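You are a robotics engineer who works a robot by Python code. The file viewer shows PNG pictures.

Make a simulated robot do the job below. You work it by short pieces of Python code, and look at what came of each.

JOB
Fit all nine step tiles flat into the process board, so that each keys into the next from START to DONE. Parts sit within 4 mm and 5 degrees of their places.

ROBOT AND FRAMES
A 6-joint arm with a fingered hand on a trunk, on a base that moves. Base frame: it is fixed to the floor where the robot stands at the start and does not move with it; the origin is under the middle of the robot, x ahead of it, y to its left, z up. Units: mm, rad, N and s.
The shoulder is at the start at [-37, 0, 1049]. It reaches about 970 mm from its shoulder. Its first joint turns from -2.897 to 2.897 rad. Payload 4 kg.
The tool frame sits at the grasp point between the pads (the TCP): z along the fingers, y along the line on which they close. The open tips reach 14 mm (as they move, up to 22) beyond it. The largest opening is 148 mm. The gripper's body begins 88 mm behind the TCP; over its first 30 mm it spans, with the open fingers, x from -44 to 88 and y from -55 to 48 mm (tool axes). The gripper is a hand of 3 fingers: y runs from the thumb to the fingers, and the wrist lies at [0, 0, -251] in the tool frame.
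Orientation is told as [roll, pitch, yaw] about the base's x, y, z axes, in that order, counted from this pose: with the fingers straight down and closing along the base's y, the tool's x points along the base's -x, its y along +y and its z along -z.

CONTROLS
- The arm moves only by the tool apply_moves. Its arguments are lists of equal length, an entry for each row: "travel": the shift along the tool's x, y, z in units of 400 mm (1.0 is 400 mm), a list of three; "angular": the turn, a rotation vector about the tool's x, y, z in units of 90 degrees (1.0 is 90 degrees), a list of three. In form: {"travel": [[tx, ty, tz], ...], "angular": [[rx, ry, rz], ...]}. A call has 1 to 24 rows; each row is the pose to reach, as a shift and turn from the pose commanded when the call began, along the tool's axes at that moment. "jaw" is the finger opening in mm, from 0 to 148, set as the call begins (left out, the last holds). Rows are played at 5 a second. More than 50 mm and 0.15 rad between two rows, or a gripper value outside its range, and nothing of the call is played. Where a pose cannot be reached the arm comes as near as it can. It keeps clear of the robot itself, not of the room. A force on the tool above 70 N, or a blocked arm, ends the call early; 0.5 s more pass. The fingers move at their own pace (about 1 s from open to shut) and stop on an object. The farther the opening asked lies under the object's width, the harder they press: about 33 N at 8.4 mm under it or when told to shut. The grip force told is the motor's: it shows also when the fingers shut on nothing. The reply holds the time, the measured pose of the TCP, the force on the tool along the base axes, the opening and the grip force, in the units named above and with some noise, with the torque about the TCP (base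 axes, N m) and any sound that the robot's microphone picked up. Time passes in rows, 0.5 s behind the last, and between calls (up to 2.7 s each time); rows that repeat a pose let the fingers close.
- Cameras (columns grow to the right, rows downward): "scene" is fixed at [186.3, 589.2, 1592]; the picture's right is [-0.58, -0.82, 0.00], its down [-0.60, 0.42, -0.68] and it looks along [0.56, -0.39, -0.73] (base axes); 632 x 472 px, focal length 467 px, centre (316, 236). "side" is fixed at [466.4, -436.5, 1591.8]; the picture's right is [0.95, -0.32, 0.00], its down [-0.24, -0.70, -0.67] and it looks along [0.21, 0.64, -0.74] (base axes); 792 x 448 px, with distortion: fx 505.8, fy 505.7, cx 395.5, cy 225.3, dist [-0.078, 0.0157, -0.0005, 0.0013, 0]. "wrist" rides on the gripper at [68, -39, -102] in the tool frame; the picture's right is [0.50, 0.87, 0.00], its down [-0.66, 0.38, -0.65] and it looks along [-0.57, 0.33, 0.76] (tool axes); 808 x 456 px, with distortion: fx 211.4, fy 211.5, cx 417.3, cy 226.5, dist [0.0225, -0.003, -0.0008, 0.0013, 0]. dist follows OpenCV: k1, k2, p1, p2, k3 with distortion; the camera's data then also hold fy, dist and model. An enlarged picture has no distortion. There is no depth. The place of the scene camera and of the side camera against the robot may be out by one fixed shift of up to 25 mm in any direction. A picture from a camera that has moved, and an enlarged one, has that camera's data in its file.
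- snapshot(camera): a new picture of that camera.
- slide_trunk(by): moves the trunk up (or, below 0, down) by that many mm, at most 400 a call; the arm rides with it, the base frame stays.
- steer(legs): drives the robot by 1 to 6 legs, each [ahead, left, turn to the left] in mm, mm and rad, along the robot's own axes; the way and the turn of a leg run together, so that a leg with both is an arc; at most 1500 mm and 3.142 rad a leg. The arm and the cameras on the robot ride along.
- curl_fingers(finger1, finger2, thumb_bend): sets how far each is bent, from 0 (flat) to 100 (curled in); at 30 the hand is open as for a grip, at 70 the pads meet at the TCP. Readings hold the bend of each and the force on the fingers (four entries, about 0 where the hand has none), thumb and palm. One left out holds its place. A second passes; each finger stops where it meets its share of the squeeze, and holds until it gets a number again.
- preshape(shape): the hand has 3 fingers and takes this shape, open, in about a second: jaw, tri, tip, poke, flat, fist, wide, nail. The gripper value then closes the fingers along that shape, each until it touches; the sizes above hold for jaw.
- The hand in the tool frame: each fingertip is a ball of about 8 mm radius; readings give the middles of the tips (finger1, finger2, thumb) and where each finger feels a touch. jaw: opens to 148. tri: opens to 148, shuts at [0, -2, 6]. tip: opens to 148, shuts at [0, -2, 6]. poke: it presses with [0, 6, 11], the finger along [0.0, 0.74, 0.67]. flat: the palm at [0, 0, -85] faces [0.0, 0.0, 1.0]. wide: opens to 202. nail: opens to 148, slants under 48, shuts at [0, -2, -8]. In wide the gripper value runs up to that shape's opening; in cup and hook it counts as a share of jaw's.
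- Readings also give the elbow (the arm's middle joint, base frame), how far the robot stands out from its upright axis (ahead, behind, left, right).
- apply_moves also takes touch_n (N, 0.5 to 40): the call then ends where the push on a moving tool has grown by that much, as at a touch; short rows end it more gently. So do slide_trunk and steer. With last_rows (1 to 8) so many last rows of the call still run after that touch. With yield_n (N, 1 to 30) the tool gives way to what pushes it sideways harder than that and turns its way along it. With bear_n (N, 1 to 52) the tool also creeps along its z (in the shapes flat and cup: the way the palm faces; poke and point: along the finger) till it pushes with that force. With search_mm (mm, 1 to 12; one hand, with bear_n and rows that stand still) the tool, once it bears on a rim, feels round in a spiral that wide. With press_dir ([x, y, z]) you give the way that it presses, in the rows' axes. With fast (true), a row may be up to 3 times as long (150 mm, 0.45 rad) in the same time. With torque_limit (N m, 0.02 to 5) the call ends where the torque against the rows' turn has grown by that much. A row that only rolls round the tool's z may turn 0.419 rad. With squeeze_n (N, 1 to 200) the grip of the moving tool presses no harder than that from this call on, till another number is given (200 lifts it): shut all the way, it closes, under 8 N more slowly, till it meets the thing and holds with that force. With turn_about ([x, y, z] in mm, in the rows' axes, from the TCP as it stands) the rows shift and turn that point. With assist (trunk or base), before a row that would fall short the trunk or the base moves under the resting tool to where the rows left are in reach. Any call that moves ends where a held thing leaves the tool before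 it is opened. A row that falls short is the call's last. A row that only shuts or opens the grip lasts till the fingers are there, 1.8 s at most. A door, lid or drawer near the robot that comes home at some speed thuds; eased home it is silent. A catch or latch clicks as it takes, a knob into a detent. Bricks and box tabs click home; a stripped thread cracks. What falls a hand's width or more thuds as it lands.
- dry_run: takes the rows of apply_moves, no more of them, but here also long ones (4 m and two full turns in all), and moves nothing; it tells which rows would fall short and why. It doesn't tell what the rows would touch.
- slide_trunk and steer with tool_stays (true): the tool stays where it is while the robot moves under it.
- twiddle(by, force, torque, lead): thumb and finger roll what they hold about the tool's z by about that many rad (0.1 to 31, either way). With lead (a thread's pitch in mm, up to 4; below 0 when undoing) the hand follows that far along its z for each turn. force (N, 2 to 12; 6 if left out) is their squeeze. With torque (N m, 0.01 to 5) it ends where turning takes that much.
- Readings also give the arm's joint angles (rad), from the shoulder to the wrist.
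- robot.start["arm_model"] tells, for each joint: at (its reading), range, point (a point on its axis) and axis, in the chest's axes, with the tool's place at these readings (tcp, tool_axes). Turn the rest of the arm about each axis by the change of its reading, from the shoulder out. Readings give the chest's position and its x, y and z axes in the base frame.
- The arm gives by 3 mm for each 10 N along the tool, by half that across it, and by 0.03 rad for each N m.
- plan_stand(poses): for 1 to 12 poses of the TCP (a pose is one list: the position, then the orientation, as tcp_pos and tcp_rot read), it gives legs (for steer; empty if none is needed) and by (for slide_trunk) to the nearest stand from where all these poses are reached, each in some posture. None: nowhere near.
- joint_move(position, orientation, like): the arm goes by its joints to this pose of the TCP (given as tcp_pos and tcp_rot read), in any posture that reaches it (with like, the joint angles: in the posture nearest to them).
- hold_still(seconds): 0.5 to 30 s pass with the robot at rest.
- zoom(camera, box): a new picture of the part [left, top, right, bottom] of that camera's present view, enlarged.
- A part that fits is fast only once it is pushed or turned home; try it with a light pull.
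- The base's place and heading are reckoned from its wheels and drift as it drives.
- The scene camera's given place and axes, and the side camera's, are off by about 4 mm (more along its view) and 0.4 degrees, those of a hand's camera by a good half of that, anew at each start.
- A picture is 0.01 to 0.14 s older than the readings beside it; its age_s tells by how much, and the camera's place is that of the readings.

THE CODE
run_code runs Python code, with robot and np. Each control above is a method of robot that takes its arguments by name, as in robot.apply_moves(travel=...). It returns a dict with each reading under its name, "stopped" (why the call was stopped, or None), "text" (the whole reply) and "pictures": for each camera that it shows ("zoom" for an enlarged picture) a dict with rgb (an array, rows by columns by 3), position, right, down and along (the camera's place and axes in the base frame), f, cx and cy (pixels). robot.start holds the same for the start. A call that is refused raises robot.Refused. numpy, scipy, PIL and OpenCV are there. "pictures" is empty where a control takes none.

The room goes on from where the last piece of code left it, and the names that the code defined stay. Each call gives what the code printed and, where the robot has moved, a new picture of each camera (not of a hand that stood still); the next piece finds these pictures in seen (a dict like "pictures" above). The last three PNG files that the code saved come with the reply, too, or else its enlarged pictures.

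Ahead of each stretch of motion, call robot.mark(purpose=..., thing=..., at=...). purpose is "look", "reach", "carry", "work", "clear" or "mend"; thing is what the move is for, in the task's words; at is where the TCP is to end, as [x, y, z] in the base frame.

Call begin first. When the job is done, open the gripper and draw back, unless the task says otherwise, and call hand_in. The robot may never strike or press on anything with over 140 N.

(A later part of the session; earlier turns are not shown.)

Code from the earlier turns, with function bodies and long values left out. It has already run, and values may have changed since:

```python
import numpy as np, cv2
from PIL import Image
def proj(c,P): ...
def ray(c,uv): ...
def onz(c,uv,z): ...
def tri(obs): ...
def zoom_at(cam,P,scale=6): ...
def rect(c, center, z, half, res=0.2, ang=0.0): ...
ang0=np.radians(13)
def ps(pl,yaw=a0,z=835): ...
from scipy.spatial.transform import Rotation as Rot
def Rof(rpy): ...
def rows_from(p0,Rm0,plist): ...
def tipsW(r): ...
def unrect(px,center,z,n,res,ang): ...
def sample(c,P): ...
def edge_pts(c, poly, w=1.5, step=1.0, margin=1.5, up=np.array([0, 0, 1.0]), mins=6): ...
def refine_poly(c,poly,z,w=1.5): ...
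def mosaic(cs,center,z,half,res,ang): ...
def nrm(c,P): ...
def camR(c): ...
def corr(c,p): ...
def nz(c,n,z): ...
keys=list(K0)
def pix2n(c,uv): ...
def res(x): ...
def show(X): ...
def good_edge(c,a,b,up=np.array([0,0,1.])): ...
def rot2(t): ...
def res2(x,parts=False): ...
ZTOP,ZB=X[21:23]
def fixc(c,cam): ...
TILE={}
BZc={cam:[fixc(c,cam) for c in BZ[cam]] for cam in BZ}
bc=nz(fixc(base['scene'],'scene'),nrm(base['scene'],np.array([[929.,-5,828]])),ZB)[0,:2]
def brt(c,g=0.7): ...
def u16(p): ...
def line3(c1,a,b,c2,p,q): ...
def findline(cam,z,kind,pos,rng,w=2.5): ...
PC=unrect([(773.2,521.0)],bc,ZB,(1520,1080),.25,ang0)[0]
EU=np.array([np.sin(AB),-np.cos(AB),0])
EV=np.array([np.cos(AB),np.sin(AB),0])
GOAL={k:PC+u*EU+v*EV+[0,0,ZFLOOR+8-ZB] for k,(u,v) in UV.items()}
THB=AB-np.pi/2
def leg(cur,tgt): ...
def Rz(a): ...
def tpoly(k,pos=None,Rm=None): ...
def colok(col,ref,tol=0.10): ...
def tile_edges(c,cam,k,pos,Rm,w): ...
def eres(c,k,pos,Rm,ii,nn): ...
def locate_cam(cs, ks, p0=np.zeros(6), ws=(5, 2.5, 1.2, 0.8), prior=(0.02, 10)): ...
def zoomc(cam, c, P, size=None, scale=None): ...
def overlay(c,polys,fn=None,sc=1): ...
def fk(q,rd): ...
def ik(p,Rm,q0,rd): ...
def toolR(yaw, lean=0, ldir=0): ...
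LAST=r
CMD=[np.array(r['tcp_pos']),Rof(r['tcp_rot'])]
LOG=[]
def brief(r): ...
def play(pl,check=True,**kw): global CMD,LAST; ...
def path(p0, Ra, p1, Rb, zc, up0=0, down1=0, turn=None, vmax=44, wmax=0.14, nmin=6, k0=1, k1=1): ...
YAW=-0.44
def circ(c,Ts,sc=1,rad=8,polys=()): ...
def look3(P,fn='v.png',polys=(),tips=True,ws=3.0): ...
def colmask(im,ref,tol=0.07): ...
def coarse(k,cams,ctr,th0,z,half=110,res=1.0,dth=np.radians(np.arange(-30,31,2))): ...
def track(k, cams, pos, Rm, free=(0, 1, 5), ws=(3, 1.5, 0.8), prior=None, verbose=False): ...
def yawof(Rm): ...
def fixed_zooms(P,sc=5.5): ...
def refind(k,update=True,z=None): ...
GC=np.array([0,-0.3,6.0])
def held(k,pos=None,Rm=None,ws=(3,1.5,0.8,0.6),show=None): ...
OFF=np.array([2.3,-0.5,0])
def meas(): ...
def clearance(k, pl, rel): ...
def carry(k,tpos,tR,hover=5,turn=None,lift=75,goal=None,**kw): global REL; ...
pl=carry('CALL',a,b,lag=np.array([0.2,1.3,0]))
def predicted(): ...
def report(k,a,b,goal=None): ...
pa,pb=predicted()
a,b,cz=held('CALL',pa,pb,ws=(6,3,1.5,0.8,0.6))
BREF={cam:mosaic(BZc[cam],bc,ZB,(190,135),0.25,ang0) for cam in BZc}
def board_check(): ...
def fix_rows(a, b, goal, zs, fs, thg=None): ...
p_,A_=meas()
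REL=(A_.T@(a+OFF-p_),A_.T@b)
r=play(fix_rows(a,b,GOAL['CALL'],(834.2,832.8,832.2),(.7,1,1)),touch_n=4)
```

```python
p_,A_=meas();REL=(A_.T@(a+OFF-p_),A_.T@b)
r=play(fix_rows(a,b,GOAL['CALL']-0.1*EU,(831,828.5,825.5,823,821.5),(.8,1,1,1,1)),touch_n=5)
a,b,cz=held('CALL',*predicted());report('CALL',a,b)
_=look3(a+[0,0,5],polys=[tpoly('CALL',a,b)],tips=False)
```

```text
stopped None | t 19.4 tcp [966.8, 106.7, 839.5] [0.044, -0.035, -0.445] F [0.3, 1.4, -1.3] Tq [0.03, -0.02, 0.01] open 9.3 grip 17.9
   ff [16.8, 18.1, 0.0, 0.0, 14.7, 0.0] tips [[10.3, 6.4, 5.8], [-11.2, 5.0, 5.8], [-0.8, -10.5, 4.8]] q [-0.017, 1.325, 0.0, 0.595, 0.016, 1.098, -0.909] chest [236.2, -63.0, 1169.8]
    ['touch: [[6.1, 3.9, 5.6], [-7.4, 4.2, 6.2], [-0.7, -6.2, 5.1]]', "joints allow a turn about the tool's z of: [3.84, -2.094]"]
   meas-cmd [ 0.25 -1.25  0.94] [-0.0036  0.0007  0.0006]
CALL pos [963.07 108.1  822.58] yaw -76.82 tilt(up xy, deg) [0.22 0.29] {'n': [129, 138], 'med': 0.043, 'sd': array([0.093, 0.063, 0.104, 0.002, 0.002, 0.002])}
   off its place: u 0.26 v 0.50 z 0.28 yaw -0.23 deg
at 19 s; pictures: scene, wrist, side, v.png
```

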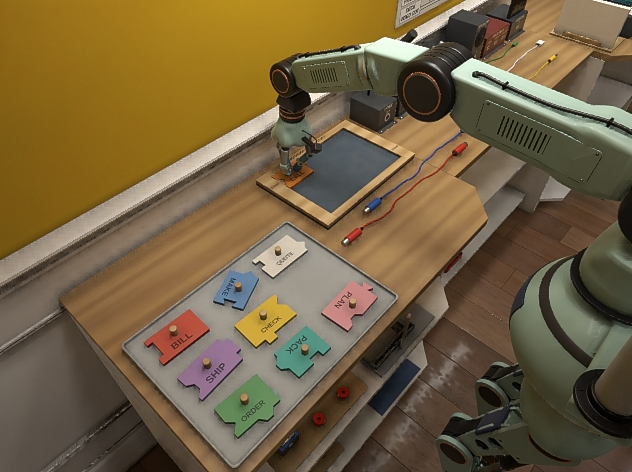

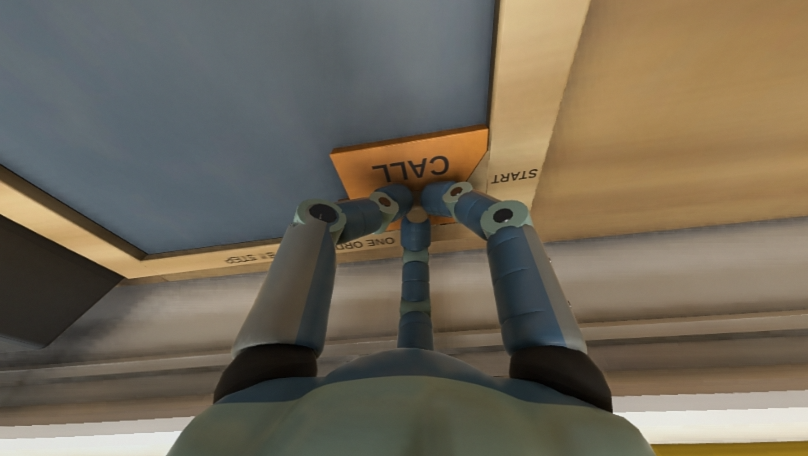

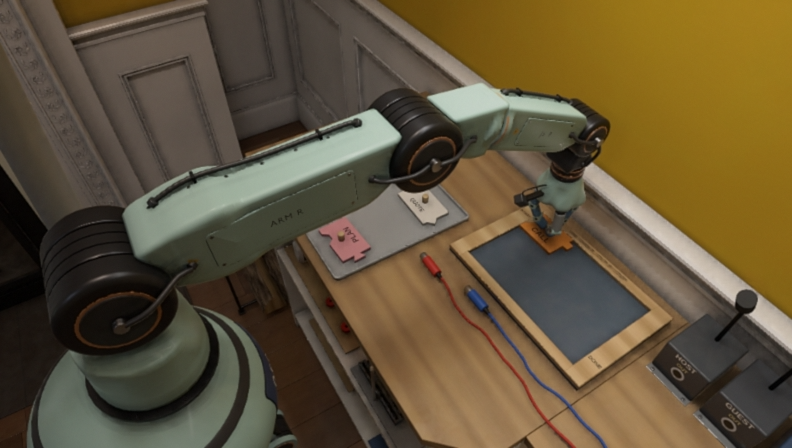

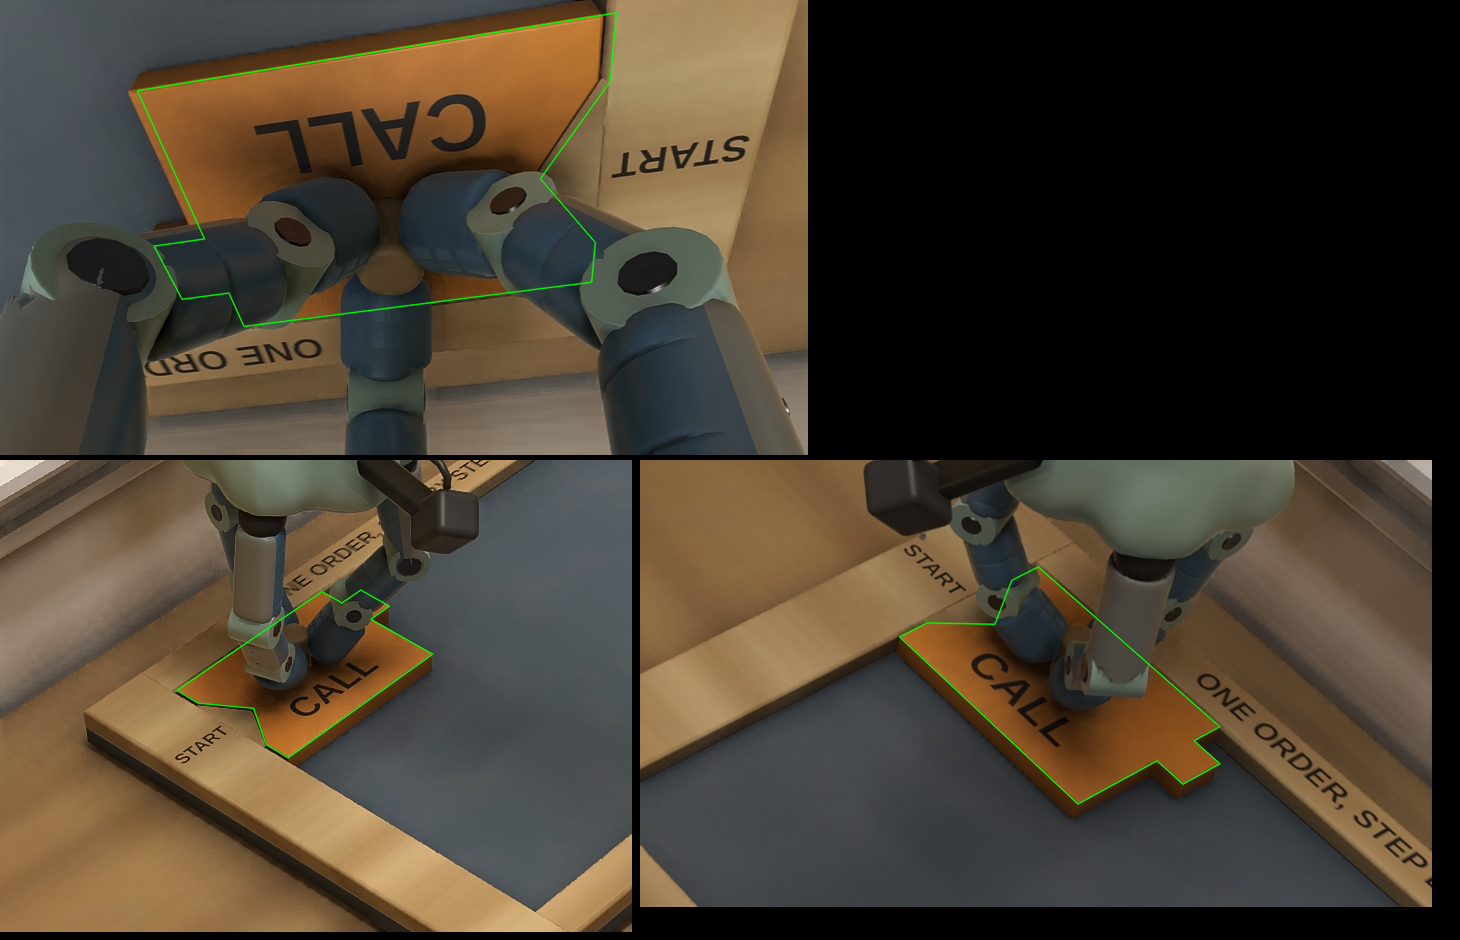

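```python
PLACED=[]
def settle(k,pos,Rm):
    cz=fixed_zooms(pos);a,b,inf=track(k,cz,pos,Rm,free=(0,1,2,5),ws=(2,1,0.7));a,b,inf=track(k,cz,a,b,free=range(6),ws=(0.8,0.6))
    print(k,'at rest z %.2f tilt'%a[2],np.degrees(b[:2,2]).round(2),inf);report(k,a,b)
    TILE[k].update(pos=a,R=Rz(yawof(b)),th=yawof(b));return a,b
def release(k,a,b):
    TILE[k].update(pos=a,R=Rz(yawof(b)),th=yawof(b));PLACED.append(k)
    robot.mark(purpose='clear',thing=k+' tile',at=(CMD[0]+[0,0,22]).round(0).tolist())
    return play([(CMD[0]+[0,0,z],CMD[1]) for z in (0,0,0.5,5,14,22)],jaw=35)
def recheck(k):
    t=TILE[k];cz=fixed_zooms(t['pos']);pos,Rm,inf=track(k,cz,t['pos'],t['R'],ws=(3,1.5,0.8))
    ok=sum(inf['n'])>110 and inf['med']<0.2 and np.linalg.norm(pos-t['pos'])<3
    print(k,'recheck',(pos-t['pos']).round(2),np.degrees((yawof(Rm)-t['th']+np.pi)%(2*np.pi)-np.pi).round(2),inf,'OK' if ok else 'NOT WHERE IT WAS')
    if ok:t.update(pos=pos,R=Rm,th=yawof(Rm))
    return ok
OFFP=np.array([2.3,-0.3,0])
def grasp_pos(k,Rp,h=12): return TILE[k]['pos']+OFFP+[0,0,h]-Rp@GC
def reach(k,Rp,turn=None,h=12,**kw):
    tgt=grasp_pos(k,Rp,h)+[0,0,22]
    pl=path(CMD[0],CMD[1],tgt,Rp,895,0,4,turn=turn,**kw);print(len(pl),'rows, top',max(q[0][2] for q in pl).round(0))
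    robot.mark(purpose='reach',thing=k+' tile',at=grasp_pos(k,Rp,h).round(0).tolist())
    return play(pl,**({'fast':True} if kw.get('wmax',0)>0.15 else {}))
release('CALL',a,b)
recheck('QUOTE')
Rpick=toolR(YAW,np.radians(5),np.radians(185))
r=reach('QUOTE',Rpick)
settle('CALL',a,b)
ok=recheck('QUOTE')
P=TILE['QUOTE']['pos'];_=look3(P+[0,0,15],polys=[tpoly('QUOTE')])
```

```text
stopped None | t 21.8 tcp [966.1, 106.0, 862.3] [0.044, -0.035, -0.445] F [-0.8, 0.5, -0.1] Tq [0.0, 0.0, -0.01] open 36.3 grip 0.1
   ff [0.0, 0.0, 0.0, 0.1, 0.0, 0.0] tips [[22.2, 11.9, 6.7], [-21.3, 13.3, 5.1], [0.3, -24.7, 5.6]] q [-0.017, 1.279, 0.0, 0.627, 0.016, 1.112, -0.909] chest [236.0, -63.0, 1169.9]
    ["joints allow a turn about the tool's z of: [3.84, -2.094]"]
   meas-cmd [-0.45 -1.95  1.74] [-0.0036  0.0007  0.0006]
QUOTE recheck [-0.01  0.04  0.  ] -0.0 {'n': [222, 222], 'med': 0.035, 'sd': array([0.029, 0.046, 0.001])} OK
11 rows, top 891.0
stopped None | t 24.4 tcp [760.1, 273.3, 854.2] [0.045, -0.07, -0.443] F [-1.1, -0.2, 0.6] Tq [0.02, 0.03, 0.02] open 36.3 grip 0.2
   ff [0.1, 0.0, 0.1, 0.0, 0.0, 0.1] tips [[22.2, 11.9, 6.7], [-21.3, 13.3, 5.1], [0.3, -24.7, 5.6]] q [-0.398, 0.904, 0.0, 1.496, -0.119, 0.606, -0.429] chest [236.2, -63.0, 1169.8]
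    ["joints allow a turn about the tool's z of: [3.316, -2.443]"]
   meas-cmd [-0.45 -1.21 -0.03] [ 0.0032  0.0044 -0.0013]
CALL at rest z 822.30 tilt [0.12 0.09] {'n': [97, 206], 'med': 0.034, 'sd': array([0.085, 0.063, 0.1  , 0.002, 0.002, 0.002])}
   off its place: u 0.34 v 0.31 z 0.00 yaw -0.07 deg
QUOTE recheck [0.01 0.01 0.  ] 0.03 {'n': [122, 123], 'med': 0.061, 'sd': array([0.047, 0.072, 0.001])} OK
at 24 s; pictures: scene, wrist, side, v.png
```

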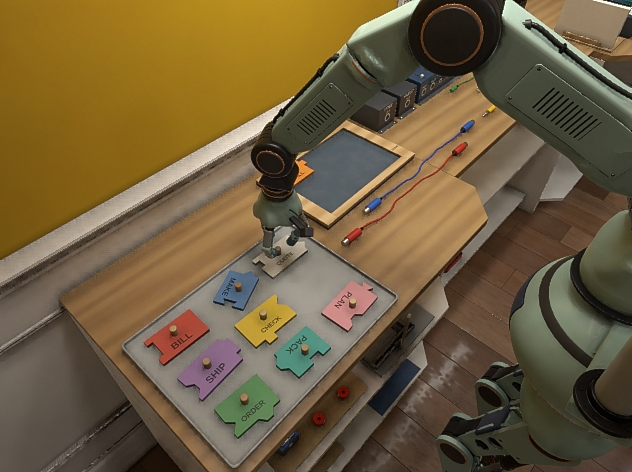

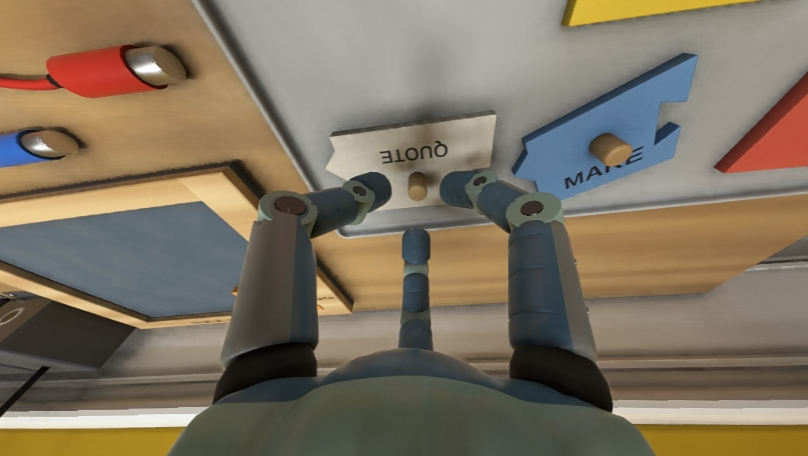

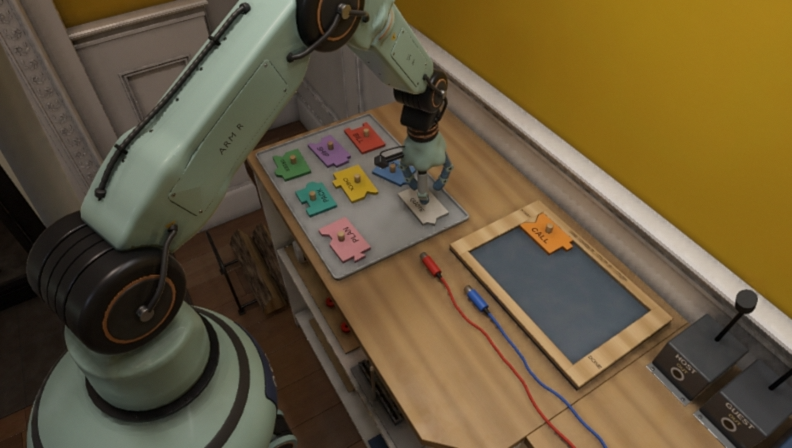

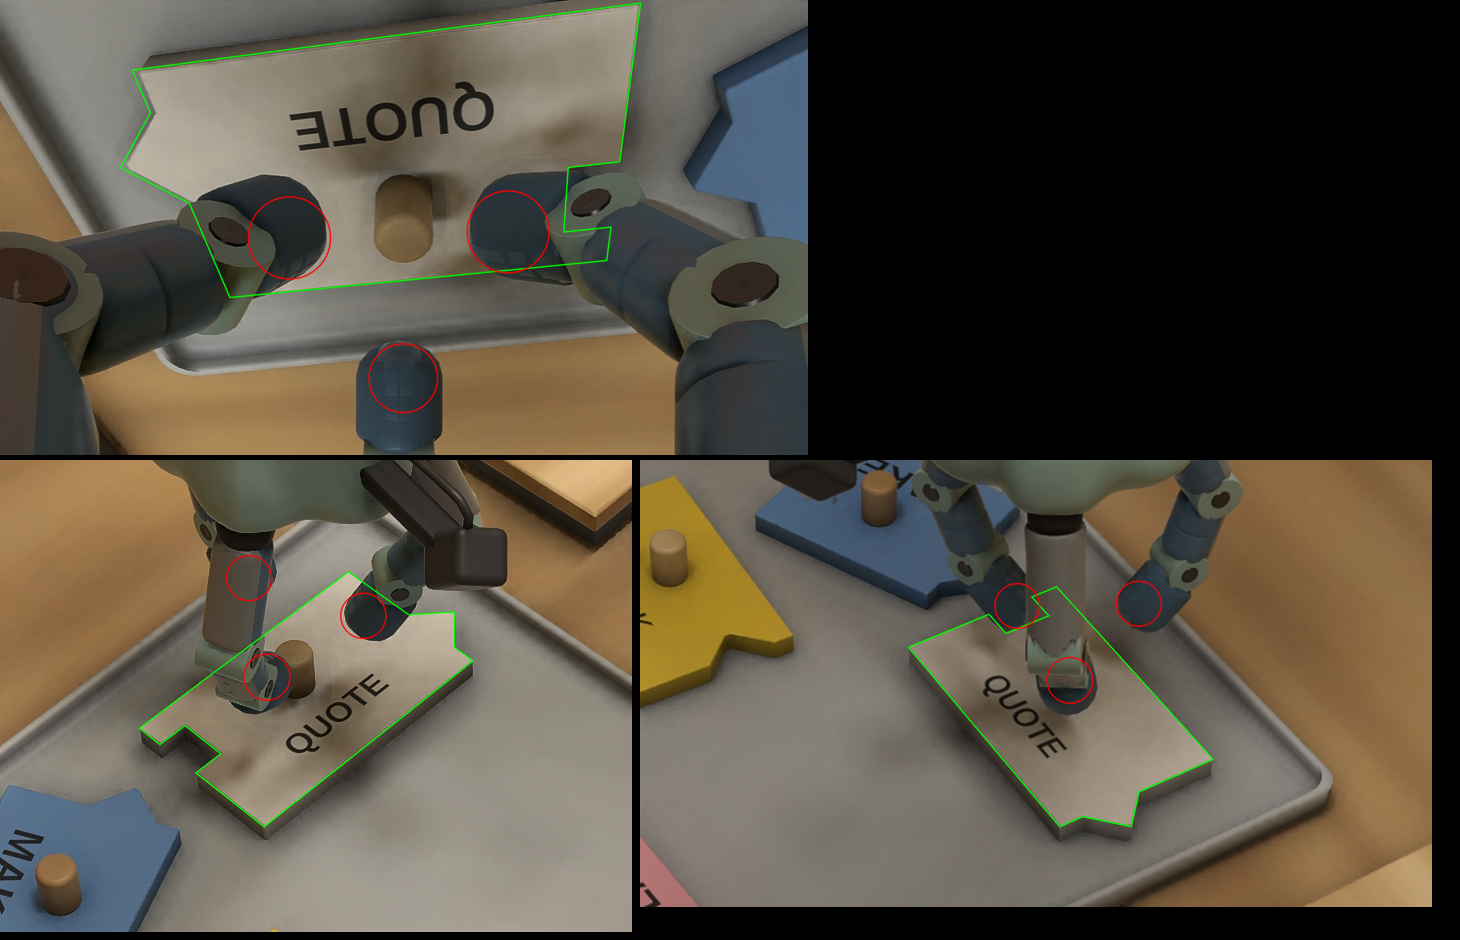

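```python
LAG=np.array([0.2,1.3,0])
def grasp(k,Rp,h=12):
    tgt=grasp_pos(k,Rp,h)+LAG;d=tgt-CMD[0]
    robot.mark(purpose='reach',thing=k+' tile',at=tgt.round(0).tolist())
    play([(CMD[0]+d*np.array([a,a,b]),Rp) for a,b in((.6,.2),(1,.55),(1,.87),(1,1))])
    print('   tips over tile',(tipsW(LAST)-TILE[k]['pos']).round(1).tolist())
    r=play([(CMD[0],CMD[1])],check=False,jaw=0,squeeze_n=18)
    a,b,cz=held(k)
    print('   tips - knob',(tipsW(r)-a).mean(0).round(1))
    assert 5<r['opening']<16 and min(r['finger forces'][i] for i in (0,1,4))>6,'grip'
    return a,b
def bring(k,a,b,lag,hover=4,**kw):
    pl=carry(k,a,b,hover=hover,lag=np.array(lag,float),**kw)
    robot.mark(purpose='carry',thing=k+' tile',at=pl[-1][0].round(0).tolist())
    play(pl,**({'fast':True} if kw.get('wmax',0)>0.15 else {}))
    pa,pb=predicted()
    a,b,cz=held(k,pa,pb,ws=(6,3,1.5,0.8,0.6));report(k,a,b);print('   pred-actual',(pa-a).round(2))
    return a,b
a,b=grasp('QUOTE',Rpick)
a,b=bring('QUOTE',a,b,lag=(1.3,1.3,0))
board_check();recheck('CALL')
_=look3(a+[0,0,5],polys=[tpoly('QUOTE',a,b),tpoly('CALL')],tips=False)
```

```text
stopped None | t 25.3 tcp [761.7, 274.5, 833.5] [0.045, -0.07, -0.443] F [1.0, -0.4, -0.1] Tq [-0.03, -0.02, 0.0] open 36.3 grip 0.1
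   ff [0.0, 0.1, 0.0, 0.0, 0.0, 0.0] tips [[22.2, 11.9, 6.7], [-21.3, 13.3, 5.1], [0.3, -24.7, 5.6]] q [-0.396, 0.948, 0.0, 1.477, -0.122, 0.581, -0.426] chest [236.2, -63.0, 1169.8]
    ["joints allow a turn about the tool's z of: [3.316, -2.443]"]
   meas-cmd [ 0.94 -1.31  1.27] [ 0.0032  0.0044 -0.0013]
   tips over tile [[-11.3, 20.2, 11.6], [28.3, 2.9, 16.3], [-7.3, -22.2, 12.6]]
stopped None | t 27.2 tcp [760.4, 274.2, 830.5] [0.045, -0.07, -0.443] F [-0.5, 0.3, -1.3] Tq [-0.01, -0.01, 0.03] open 10.6 grip 18.2
   ff [16.4, 16.3, 0.0, 0.0, 16.1, 0.0] tips [[9.7, 5.9, 5.0], [-9.7, 5.6, 5.1], [0.5, -11.8, 5.5]] q [-0.396, 0.948, 0.0, 1.478, -0.122, 0.579, -0.426] chest [236.1, -63.0, 1169.8]
    ['mean force: [-0.34, -0.02, 0.0]', 'touch: [[6.8, 4.0, 5.2], [-6.0, 3.9, 4.6], [0.0, -6.9, 4.4]]', "joints allow a turn about the tool's z of: [3.316, -2.443]"]
   meas-cmd [-0.36 -1.61 -1.73] [ 0.0032  0.0044 -0.0013]
QUOTE pos [758.6  274.36 815.69] yaw -77.73 tilt(up xy, deg) [-0.69  0.46] {'n': [91, 111], 'med': 0.044, 'sd': array([0.079, 0.099, 0.118, 0.002, 0.002, 0.002])}
   tips - knob [ 2.  -0.1  9.6]
13 rows; clearance (np.float64(25.2), 'CALL') top 900.0
stopped None | t 30.2 tcp [988.3, 13.7, 849.8] [0.043, -0.059, -0.423] F [0.0, 0.4, -0.4] Tq [0.02, 0.01, -0.02] open 10.5 grip 17.5
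   ff [16.5, 16.8, 0.1, 0.0, 15.0, 0.1] tips [[9.7, 5.9, 5.0], [-9.7, 5.6, 5.1], [0.5, -11.8, 5.5]] q [0.112, 1.312, 0.0, 0.592, 0.017, 1.094, -1.059] chest [236.2, -63.0, 1169.9]
    ['touch: [[6.2, 4.1, 5.4], [-6.2, 4.4, 5.2], [-0.5, -6.9, 4.7]]', "joints allow a turn about the tool's z of: [4.014, -1.92]"]
   meas-cmd [-0.07 -0.91 -0.02] [-0.0021  0.0032 -0.0012]
QUOTE pos [984.13  14.17 832.82] yaw -77.07 tilt(up xy, deg) [-0.67  0.61] {'n': [178, 169], 'med': 0.056, 'sd': array([0.113, 0.086, 0.119, 0.002, 0.002, 0.002])}
   off its place: u -0.78 v -0.80 z 10.52 yaw -0.48 deg
   pred-actual [ 2.21 -0.26  2.16]
board shift u,v: [(0.03, 0.03), (0.08, -0.12), (-0.01, 0.01), (-0.0, 0.12), (0.01, 0.07), (-0.03, 0.04), (0.03, 0.0)]
CALL recheck [ 0.02 -0.01  0.  ] 0.0 {'n': [171, 117], 'med': 0.066, 'sd': array([0.041, 0.069, 0.001])} OK
at 30 s; pictures: scene, wrist, side, v.png
```

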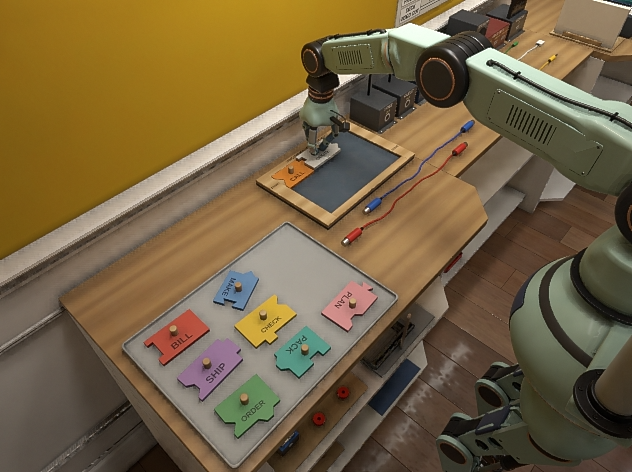

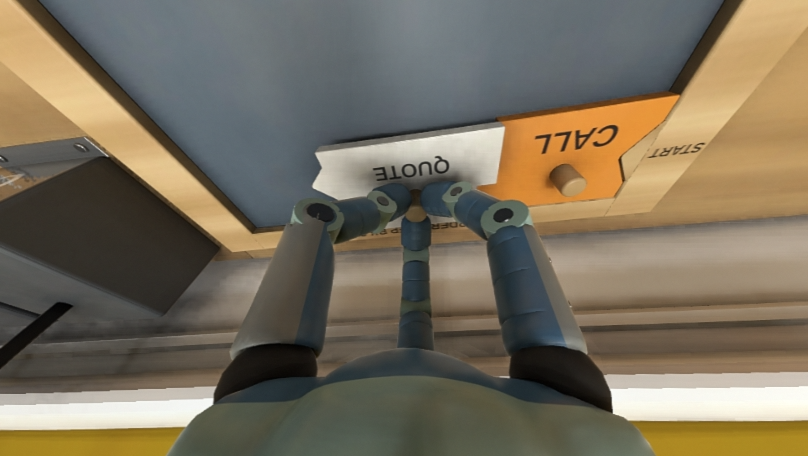

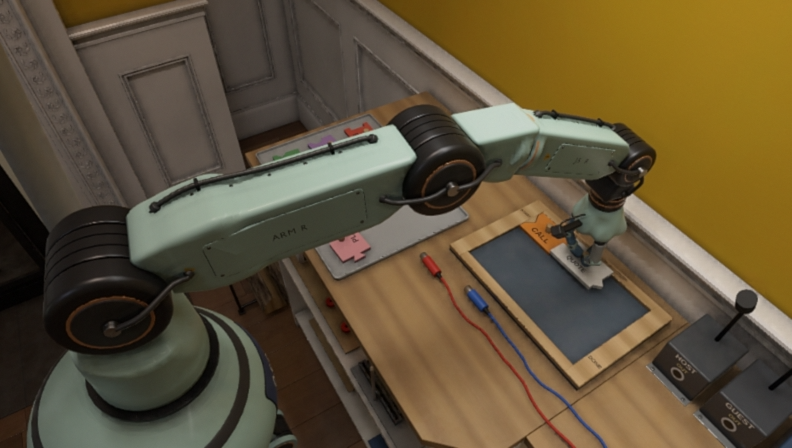

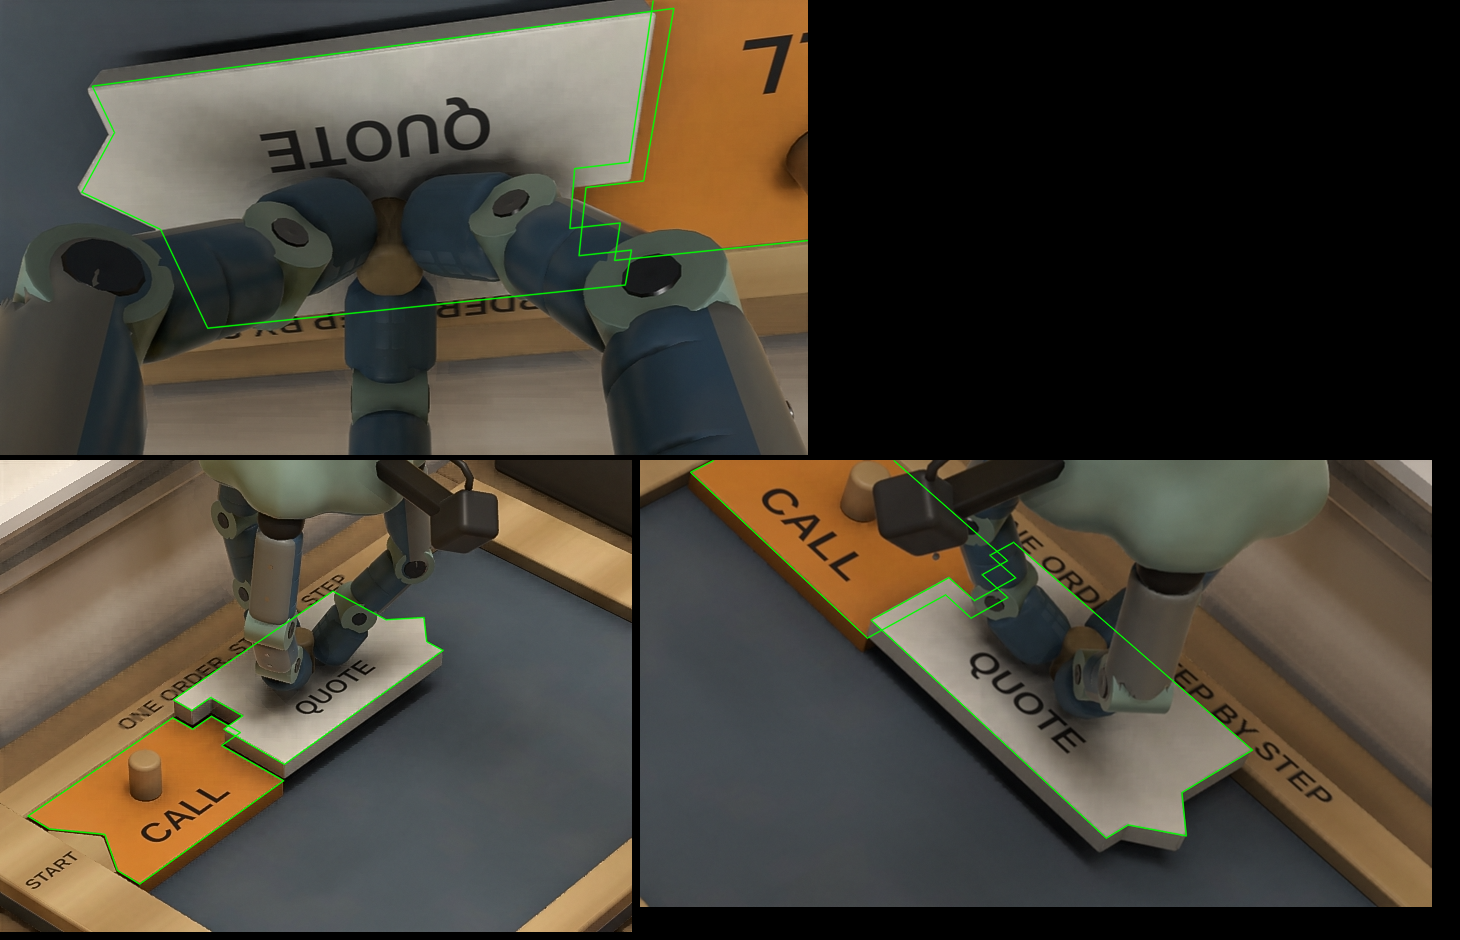

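```python
def meas(): return CMD[0]-LAG,Rof(LAST['tcp_rot'])
POCKET=np.array([PC+u*EU+v*EV for u,v in ((-143.5,98.85),(143.5,98.85),(143.5,-98.85),(-143.5,-98.85),(-143.5,46.3),(-131.2,65.2),(-143.5,84.1))])
def densify(P,step=0.7):
    return np.vstack([np.linspace(a,b,max(2,int(np.linalg.norm(b-a)/step))) for a,b in zip(P,np.roll(P,-1,0))])
def axis_pts(k,pos,Rm):
    return densify(tpoly(k,pos,Rm))[:,:2]
def sdist(poly,pts):
    c=(poly[:,:2]-PC[:2]).astype(np.float32);return np.array([cv2.pointPolygonTest(c,(float(x),float(y)),True) for x,y in pts-PC[:2]])
def gaps(k,pos,Rm):
    pos=pos-8*Rm[:,2];pts=axis_pts(k,pos,Rm);g={'rim':round(float(sdist(POCKET,pts).min()),2)}
    for j in PLACED:
        if j!=k:
            d=-sdist(tpoly(j),pts).max()
            if d<4:g[j]=round(float(d),2)
    return g
def align(k,a,b,goal,z=831.9,thg=None):
    global REL
    p_,A_=meas();REL=(A_.T@(a+OFF-p_),A_.T@b)
    robot.mark(purpose='carry',thing=k+' tile',at=(CMD[0]-[0,0,a[2]-822.3]).round(0).tolist())
    play(fix_rows(a,b,goal,((a[2]+z)/2,z),(.8,1),thg),touch_n=4,check=False)
    a,b,cz=held(k,*predicted());report(k,a,b);print('   gaps',gaps(k,a,b));return a,b
def insert(k,a,b,goal,gain=0.7,thg=None,zend=821.5):
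    global REL
    p_,A_=meas();REL=(A_.T@(a+OFF-p_),A_.T@b)
    robot.mark(purpose='carry',thing=k+' tile',at=(CMD[0]-[0,0,a[2]-822.3]).round(0).tolist())
    zs_=[a[2]-0.8]+list(np.linspace(a[2]-3,zend+1.3,3))+[zend]
    play(fix_rows(a,b,goal,zs_,(gain*.9,)+(gain,)*4,thg),touch_n=5,check=False)
    a,b,cz=held(k,*predicted());report(k,a,b);print('   gaps',gaps(k,a,b));return a,b
print(gaps('QUOTE',a,b))
G=GOAL['QUOTE']+0.3*EU+0.1*EV;print(gaps('QUOTE',G,Rz(THB)))
a,b=align('QUOTE',a,b,G)
if min(gaps('QUOTE',a,b).values())>0.15:
    a,b=insert('QUOTE',a,b,G)
_=look3(a+[0,0,5],polys=[tpoly('QUOTE',a,b),tpoly('CALL')],tips=False)
```

```text
{'rim': 1.38, 'CALL': -0.29}
{'rim': 0.99, 'CALL': 0.65}
stopped None | t 31.0 tcp [989.6, 11.4, 849.3] [0.053, -0.049, -0.409] F [0.4, 0.1, -0.6] Tq [-0.02, -0.01, -0.04] open 10.5 grip 17.8
   ff [16.5, 16.9, 0.0, 0.0, 14.4, 0.1] tips [[9.7, 5.9, 5.0], [-9.7, 5.6, 5.1], [0.5, -11.8, 5.5]] q [0.12, 1.333, 0.0, 0.546, 0.035, 1.124, -1.089] chest [236.1, -63.1, 1169.8]
    ['touch: [[5.6, 3.7, 5.3], [-6.5, 4.3, 5.2], [0.0, -7.8, 6.0]]', "joints allow a turn about the tool's z of: [4.014, -1.92]"]
   meas-cmd [-0.1  -2.2   0.43] [ 0.0006 -0.0034  0.005 ]
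QUOTE pos [985.85  13.28 833.11] yaw -75.91 tilt(up xy, deg) [-0.44 -0.27] {'n': [176, 168], 'med': 0.048, 'sd': array([0.107, 0.088, 0.111, 0.002, 0.001, 0.002])}
   off its place: u 0.48 v 0.67 z 10.81 yaw 0.68 deg
   gaps {'rim': -0.26, 'CALL': 0.66}
at 31 s; pictures: scene, wrist, side, v.png
```

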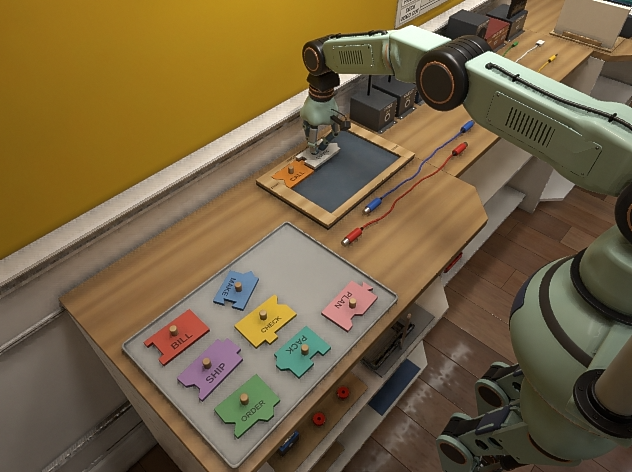

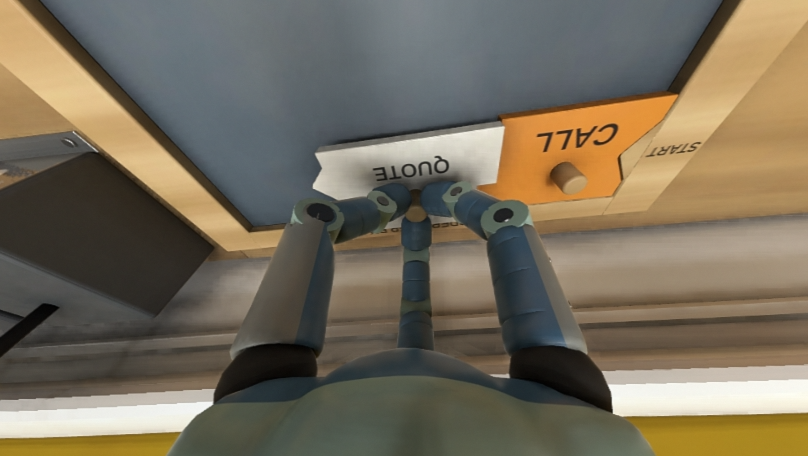

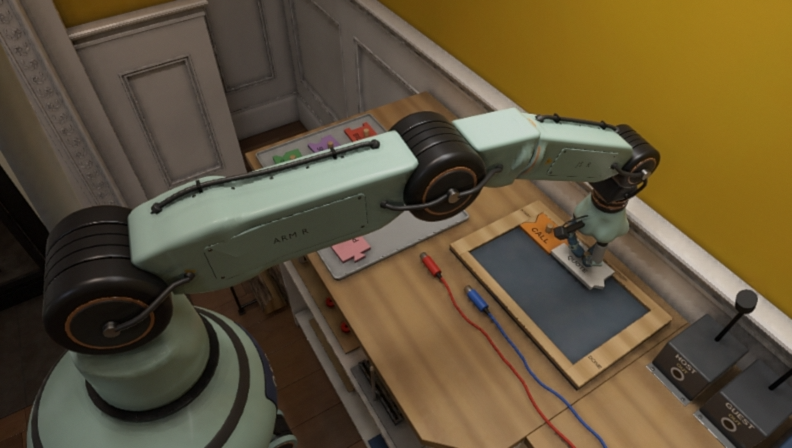

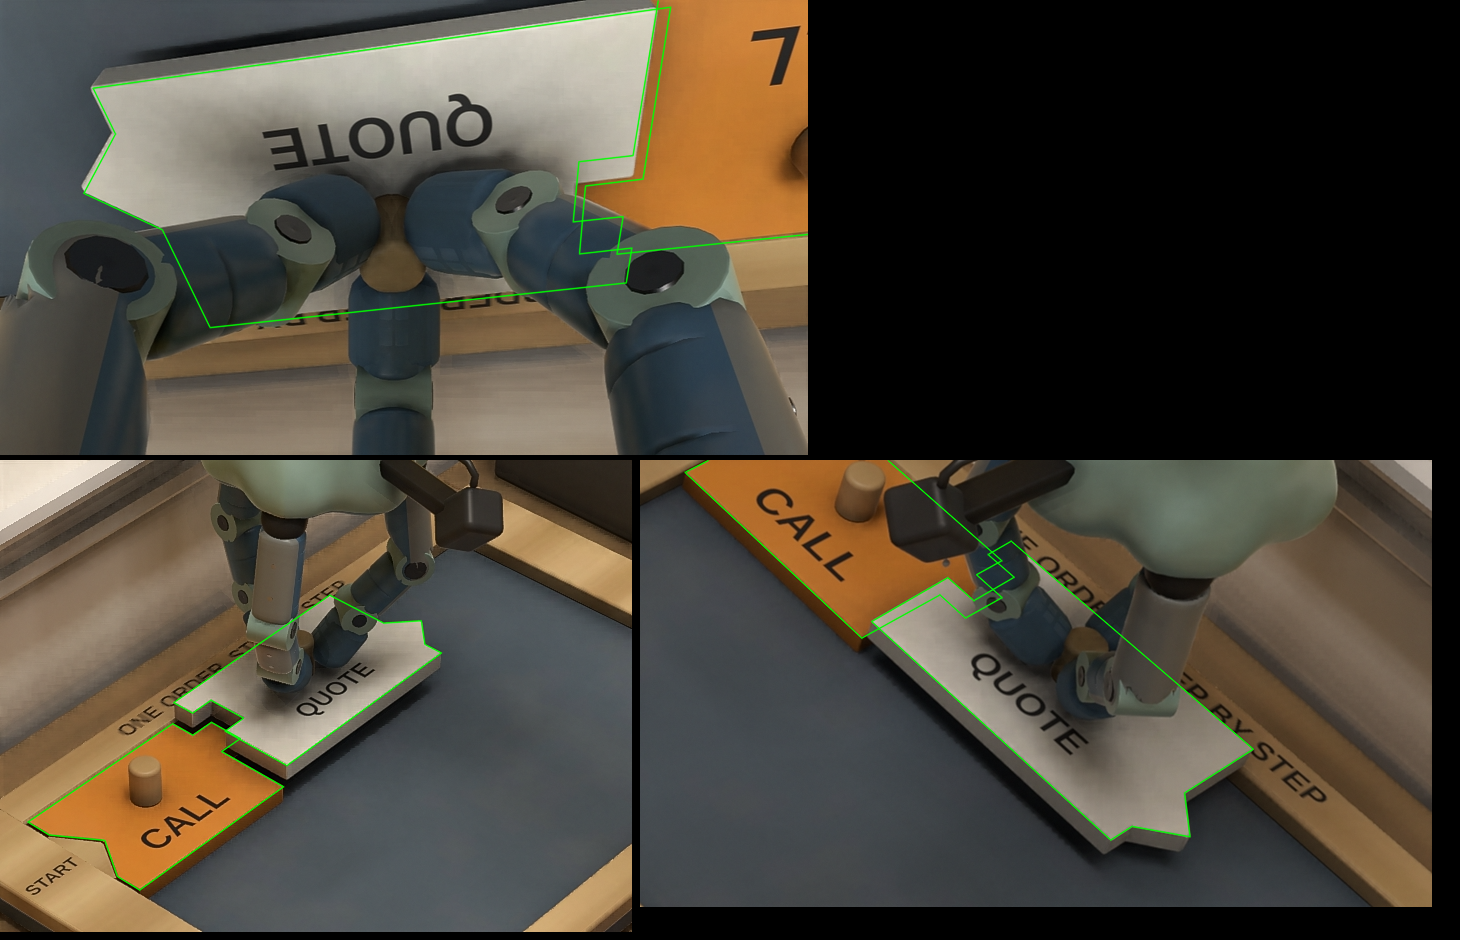

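```python
HIST=[]   # for the tile in hand: (commanded pos, measured rot, tile pos, tile rot)
def note(a,b): HIST.append((CMD[0].copy(),Rof(LAST['tcp_rot']),a.copy(),b.copy()))
RB=np.array([0.0005,0.0015,0.0005])   # mean of reading minus command
def ideal(goal,z,thg=None):
    w=np.array([0.75**(len(HIST)-1-i) for i in range(len(HIST))]);w/=w.sum()
    relR=Rot.from_matrix(np.array([A.T@b for p,A,a,b in HIST])).mean(w).as_matrix()
    A=Rz(THB if thg is None else thg)@relR.T
    off=sum(wi*(a-p-(Ah-A)@(Ah.T@np.array([0,0,-17.]))) for wi,(p,Ah,a,b) in zip(w,HIST))
    return np.r_[goal[:2],z]-off,Rot.from_rotvec(-RB).as_matrix()@A
def align(k,a,b,goal,z=832.2,thg=None):
    global REL
    p_,A_=meas();REL=(A_.T@(a+OFF-p_),A_.T@b)
    p,A=ideal(goal,z,thg)
    e=np.degrees(Rot.from_matrix(Rz(THB if thg is None else thg)@b.T).as_rotvec())
    if abs(e[2])<0.2 and np.hypot(*e[:2])<0.7: A=CMD[1]
    robot.mark(purpose='carry',thing=k+' tile',at=(CMD[0]-[0,0,a[2]-822.3]).round(0).tolist())
    play([(p,A)],touch_n=4,check=False)
    a,b,cz=held(k,*predicted());report(k,a,b);note(a,b);print('   gaps',gaps(k,a,b));return a,b
def sink(k,a,b,n=5,force=4,**kw):
    global CMD
    c0=[CMD[0].copy(),CMD[1].copy()]
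    robot.mark(purpose='carry',thing=k+' tile',at=(CMD[0]-[0,0,a[2]-822.3]).round(0).tolist())
    r=play([(CMD[0],CMD[1])]*n,check=False,bear_n=force,press_dir=(CMD[1].T@np.array([0,0,-1.])).tolist(),**kw)
    dz=r['tcp_pos'][2]-c0[0][2]
    a2,b2,cz=held(k,a+[0,0,max(dz,822.3-a[2])],b,ws=(4,2,1,0.8,0.6));report(k,a2,b2);print('   gaps',gaps(k,a2,b2))
    CMD=[c0[0]+[0,0,a2[2]-a[2]],c0[1]];return a2,b2
(pc_,Rc_),_,rot_,_=LOG[-2]
HIST.append((np.array(pc_),Rof(rot_),np.array([984.13,14.17,832.82]),Rot.from_rotvec(np.radians([-0.61,-0.67,0])).as_matrix()@Rz(np.radians(-77.07))))
note(a,b)
print(ideal(G,832.2)[0]-CMD[0],Rot.from_matrix(ideal(G,832.2)[1]@CMD[1].T).as_rotvec())
a,b=align('QUOTE',a,b,G)
if min(gaps('QUOTE',a,b).values())>0.15:
    a,b=sink('QUOTE',a,b)
_=look3(a+[0,0,5],polys=[tpoly('QUOTE',a,b),tpoly('CALL')],tips=False)
```

```text
[-0.2636  0.0644 -0.3802] [-0.0037  0.0024 -0.0049]
stopped None | t 31.5 tcp [989.8, 11.9, 848.8] [0.045, -0.047, -0.42] F [-0.7, 0.5, -0.4] Tq [0.01, -0.01, 0.0] open 10.5 grip 18.0
   ff [16.6, 16.8, 0.0, 0.1, 14.4, 0.0] tips [[9.7, 5.9, 5.0], [-9.7, 5.6, 5.1], [0.5, -11.8, 5.5]] q [0.117, 1.339, 0.0, 0.538, 0.028, 1.133, -1.073] chest [236.1, -63.0, 1169.8]
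    ['touch: [[5.7, 4.3, 4.8], [-5.8, 4.1, 4.8], [-0.3, -6.8, 4.4]]', "joints allow a turn about the tool's z of: [4.014, -1.92]"]
   meas-cmd [ 0.36 -1.77  0.31] [-0.0022 -0.0007 -0.0015]
QUOTE pos [984.83  13.85 832.86] yaw -76.37 tilt(up xy, deg) [-0.17  0.11] {'n': [178, 168], 'med': 0.056, 'sd': array([0.114, 0.094, 0.121, 0.002, 0.002, 0.002])}
   off its place: u -0.31 v -0.20 z 10.56 yaw 0.21 deg
   gaps {'rim': 1.08, 'CALL': 0.17}
stopped None | t 33.0 tcp [989.1, 12.5, 843.5] [0.046, -0.046, -0.418] F [0.7, 0.3, 1.5] Tq [0.08, 0.02, -0.01] open 10.5 grip 18.1
   ff [18.1, 18.2, 0.0, 0.0, 14.4, 0.0] tips [[9.7, 5.9, 5.0], [-9.7, 5.6, 5.1], [0.5, -11.8, 5.5]] q [0.117, 1.353, 0.0, 0.524, 0.03, 1.133, -1.075] chest [236.0, -63.1, 1169.9]
    ['mean force: [0.25, -0.49, 1.04]', 'touch: [[5.5, 4.3, 5.6], [-6.1, 4.8, 4.7], [-0.1, -7.7, 5.1]]', "joints allow a turn about the tool's z of: [4.014, -1.92]"]
   meas-cmd [-0.34 -1.17 -4.99] [-0.0009 -0.0002  0.0005]
QUOTE pos [984.63  14.81 827.81] yaw -76.22 tilt(up xy, deg) [ 0.86 -4.58] {'n': [179, 146], 'med': 0.054, 'sd': array([0.086, 0.072, 0.094, 0.002, 0.002, 0.002])}
   off its place: u -1.29 v -0.17 z 5.51 yaw 0.37 deg
   gaps {'rim': 0.89, 'CALL': -1.32}
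at 33 s; pictures: scene, wrist, side, v.png
```

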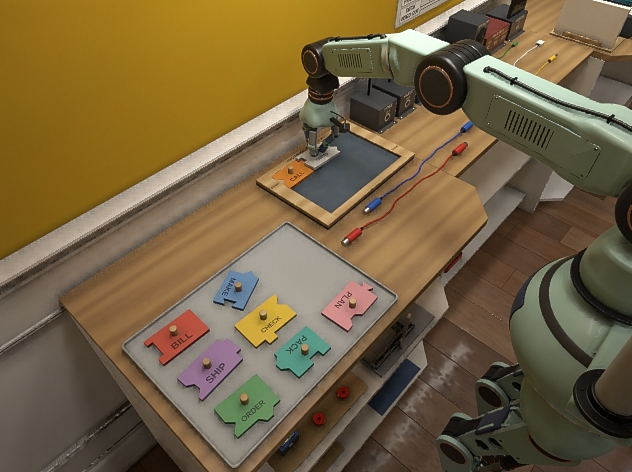

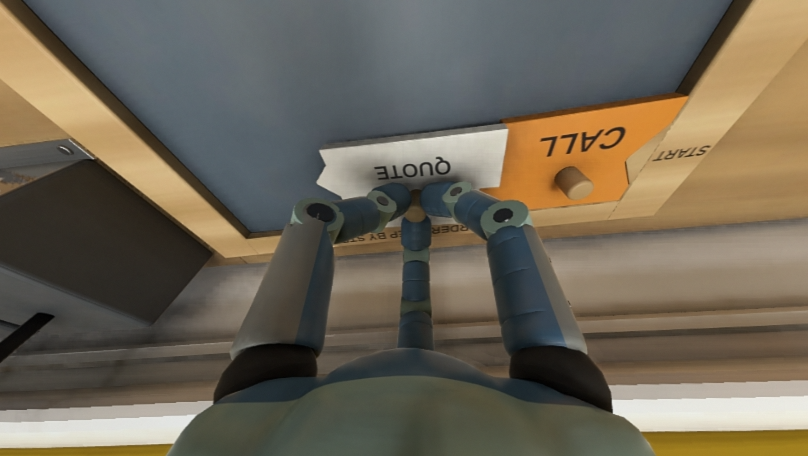

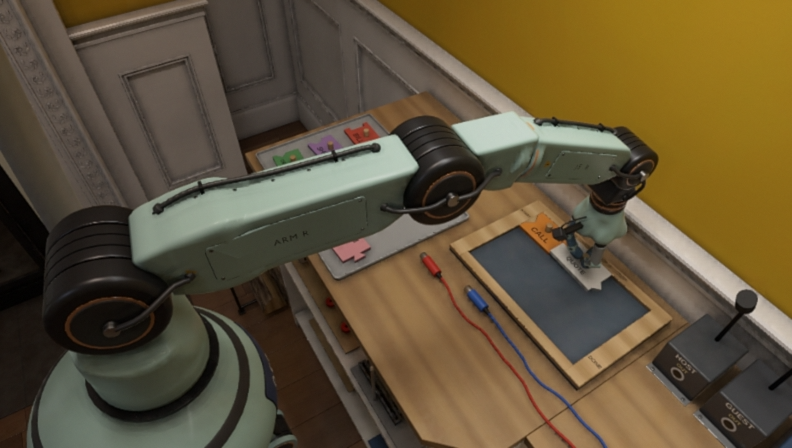

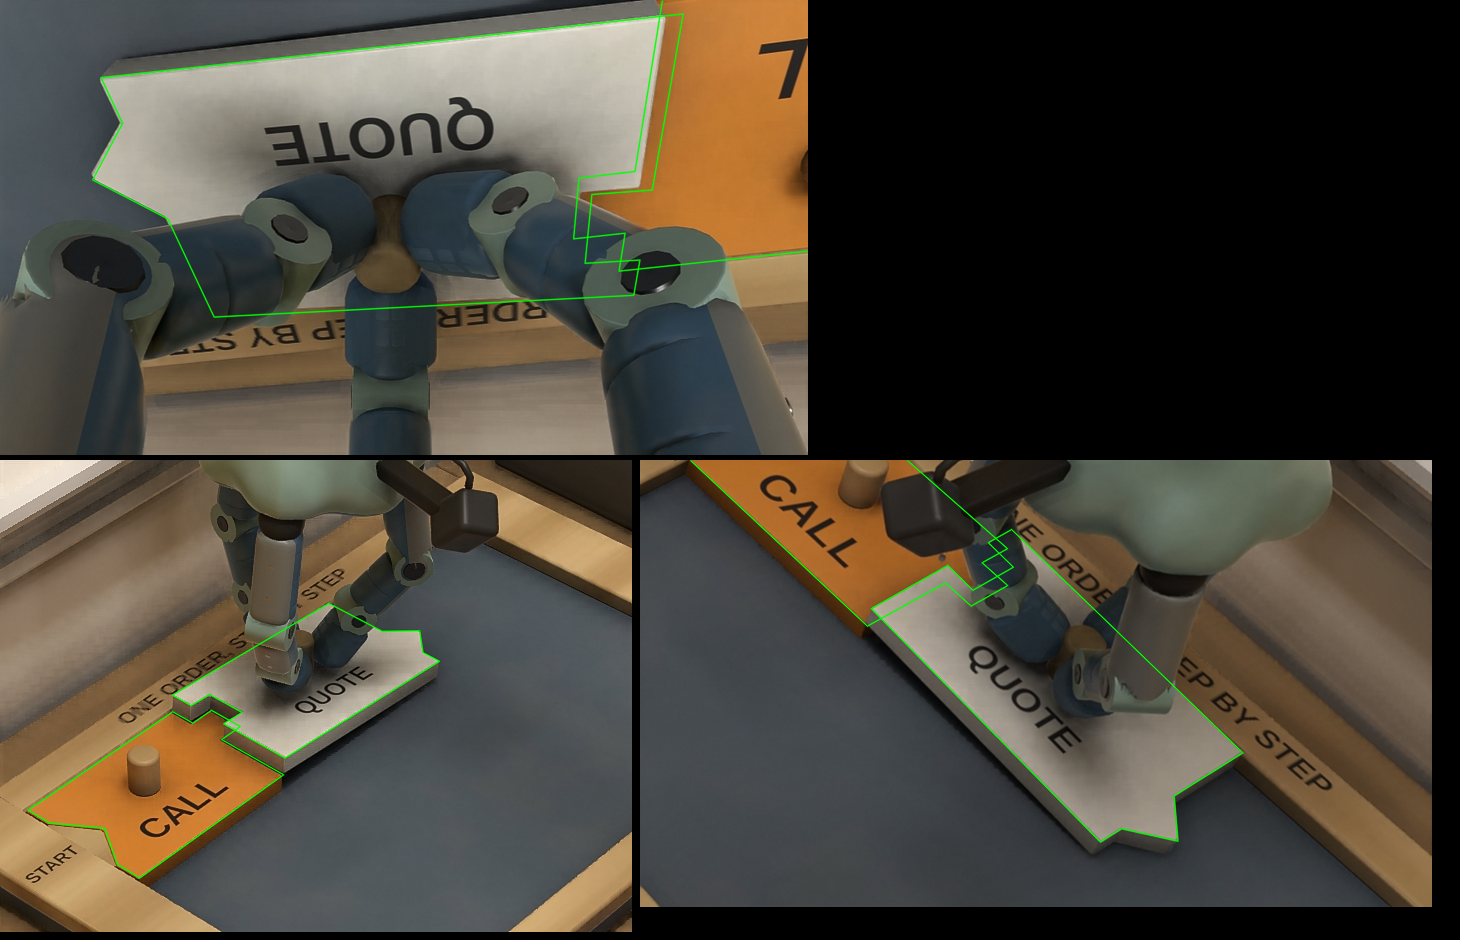

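```python
qa,qb=a,b
settle('CALL',TILE['CALL']['pos'],TILE['CALL']['R'])
J=GOAL['QUOTE']-50*EU-8*EV
wv=robot.snapshot(camera='wrist')['pictures']['wrist']
zw=zoomc('wrist',wv,J+OFF-20*EV,scale=6);Image.fromarray(zw['rgb']).resize((1212,684),Image.BICUBIC).save('a.png')
for (cam,c),fn in zip(fixed_zooms(J,6),('b.png','c.png')):
    uv=proj(c,J).astype(int);sub=dict(c);x0,y0=max(uv[0]-150,0),max(uv[1]-120,0);sub['rgb']=c['rgb'][y0:y0+240,x0:x0+300];sub['cx']-=x0;sub['cy']-=y0
    Image.fromarray(np.hstack([overlay(sub,[],None,3),overlay(sub,[tpoly('QUOTE',qa,qb),tpoly('QUOTE',qa-8*qb[:,2],qb),tpoly('CALL')],None,3)])).save(fn)
```

```text
CALL at rest z 822.33 tilt [-0.01  0.63] {'n': [171, 122], 'med': 0.04, 'sd': array([0.154, 0.109, 0.154, 0.003, 0.001, 0.002])}
   off its place: u -0.95 v 0.24 z 0.03 yaw -0.39 deg
at 33 s; pictures: a.png, b.png, c.png
```

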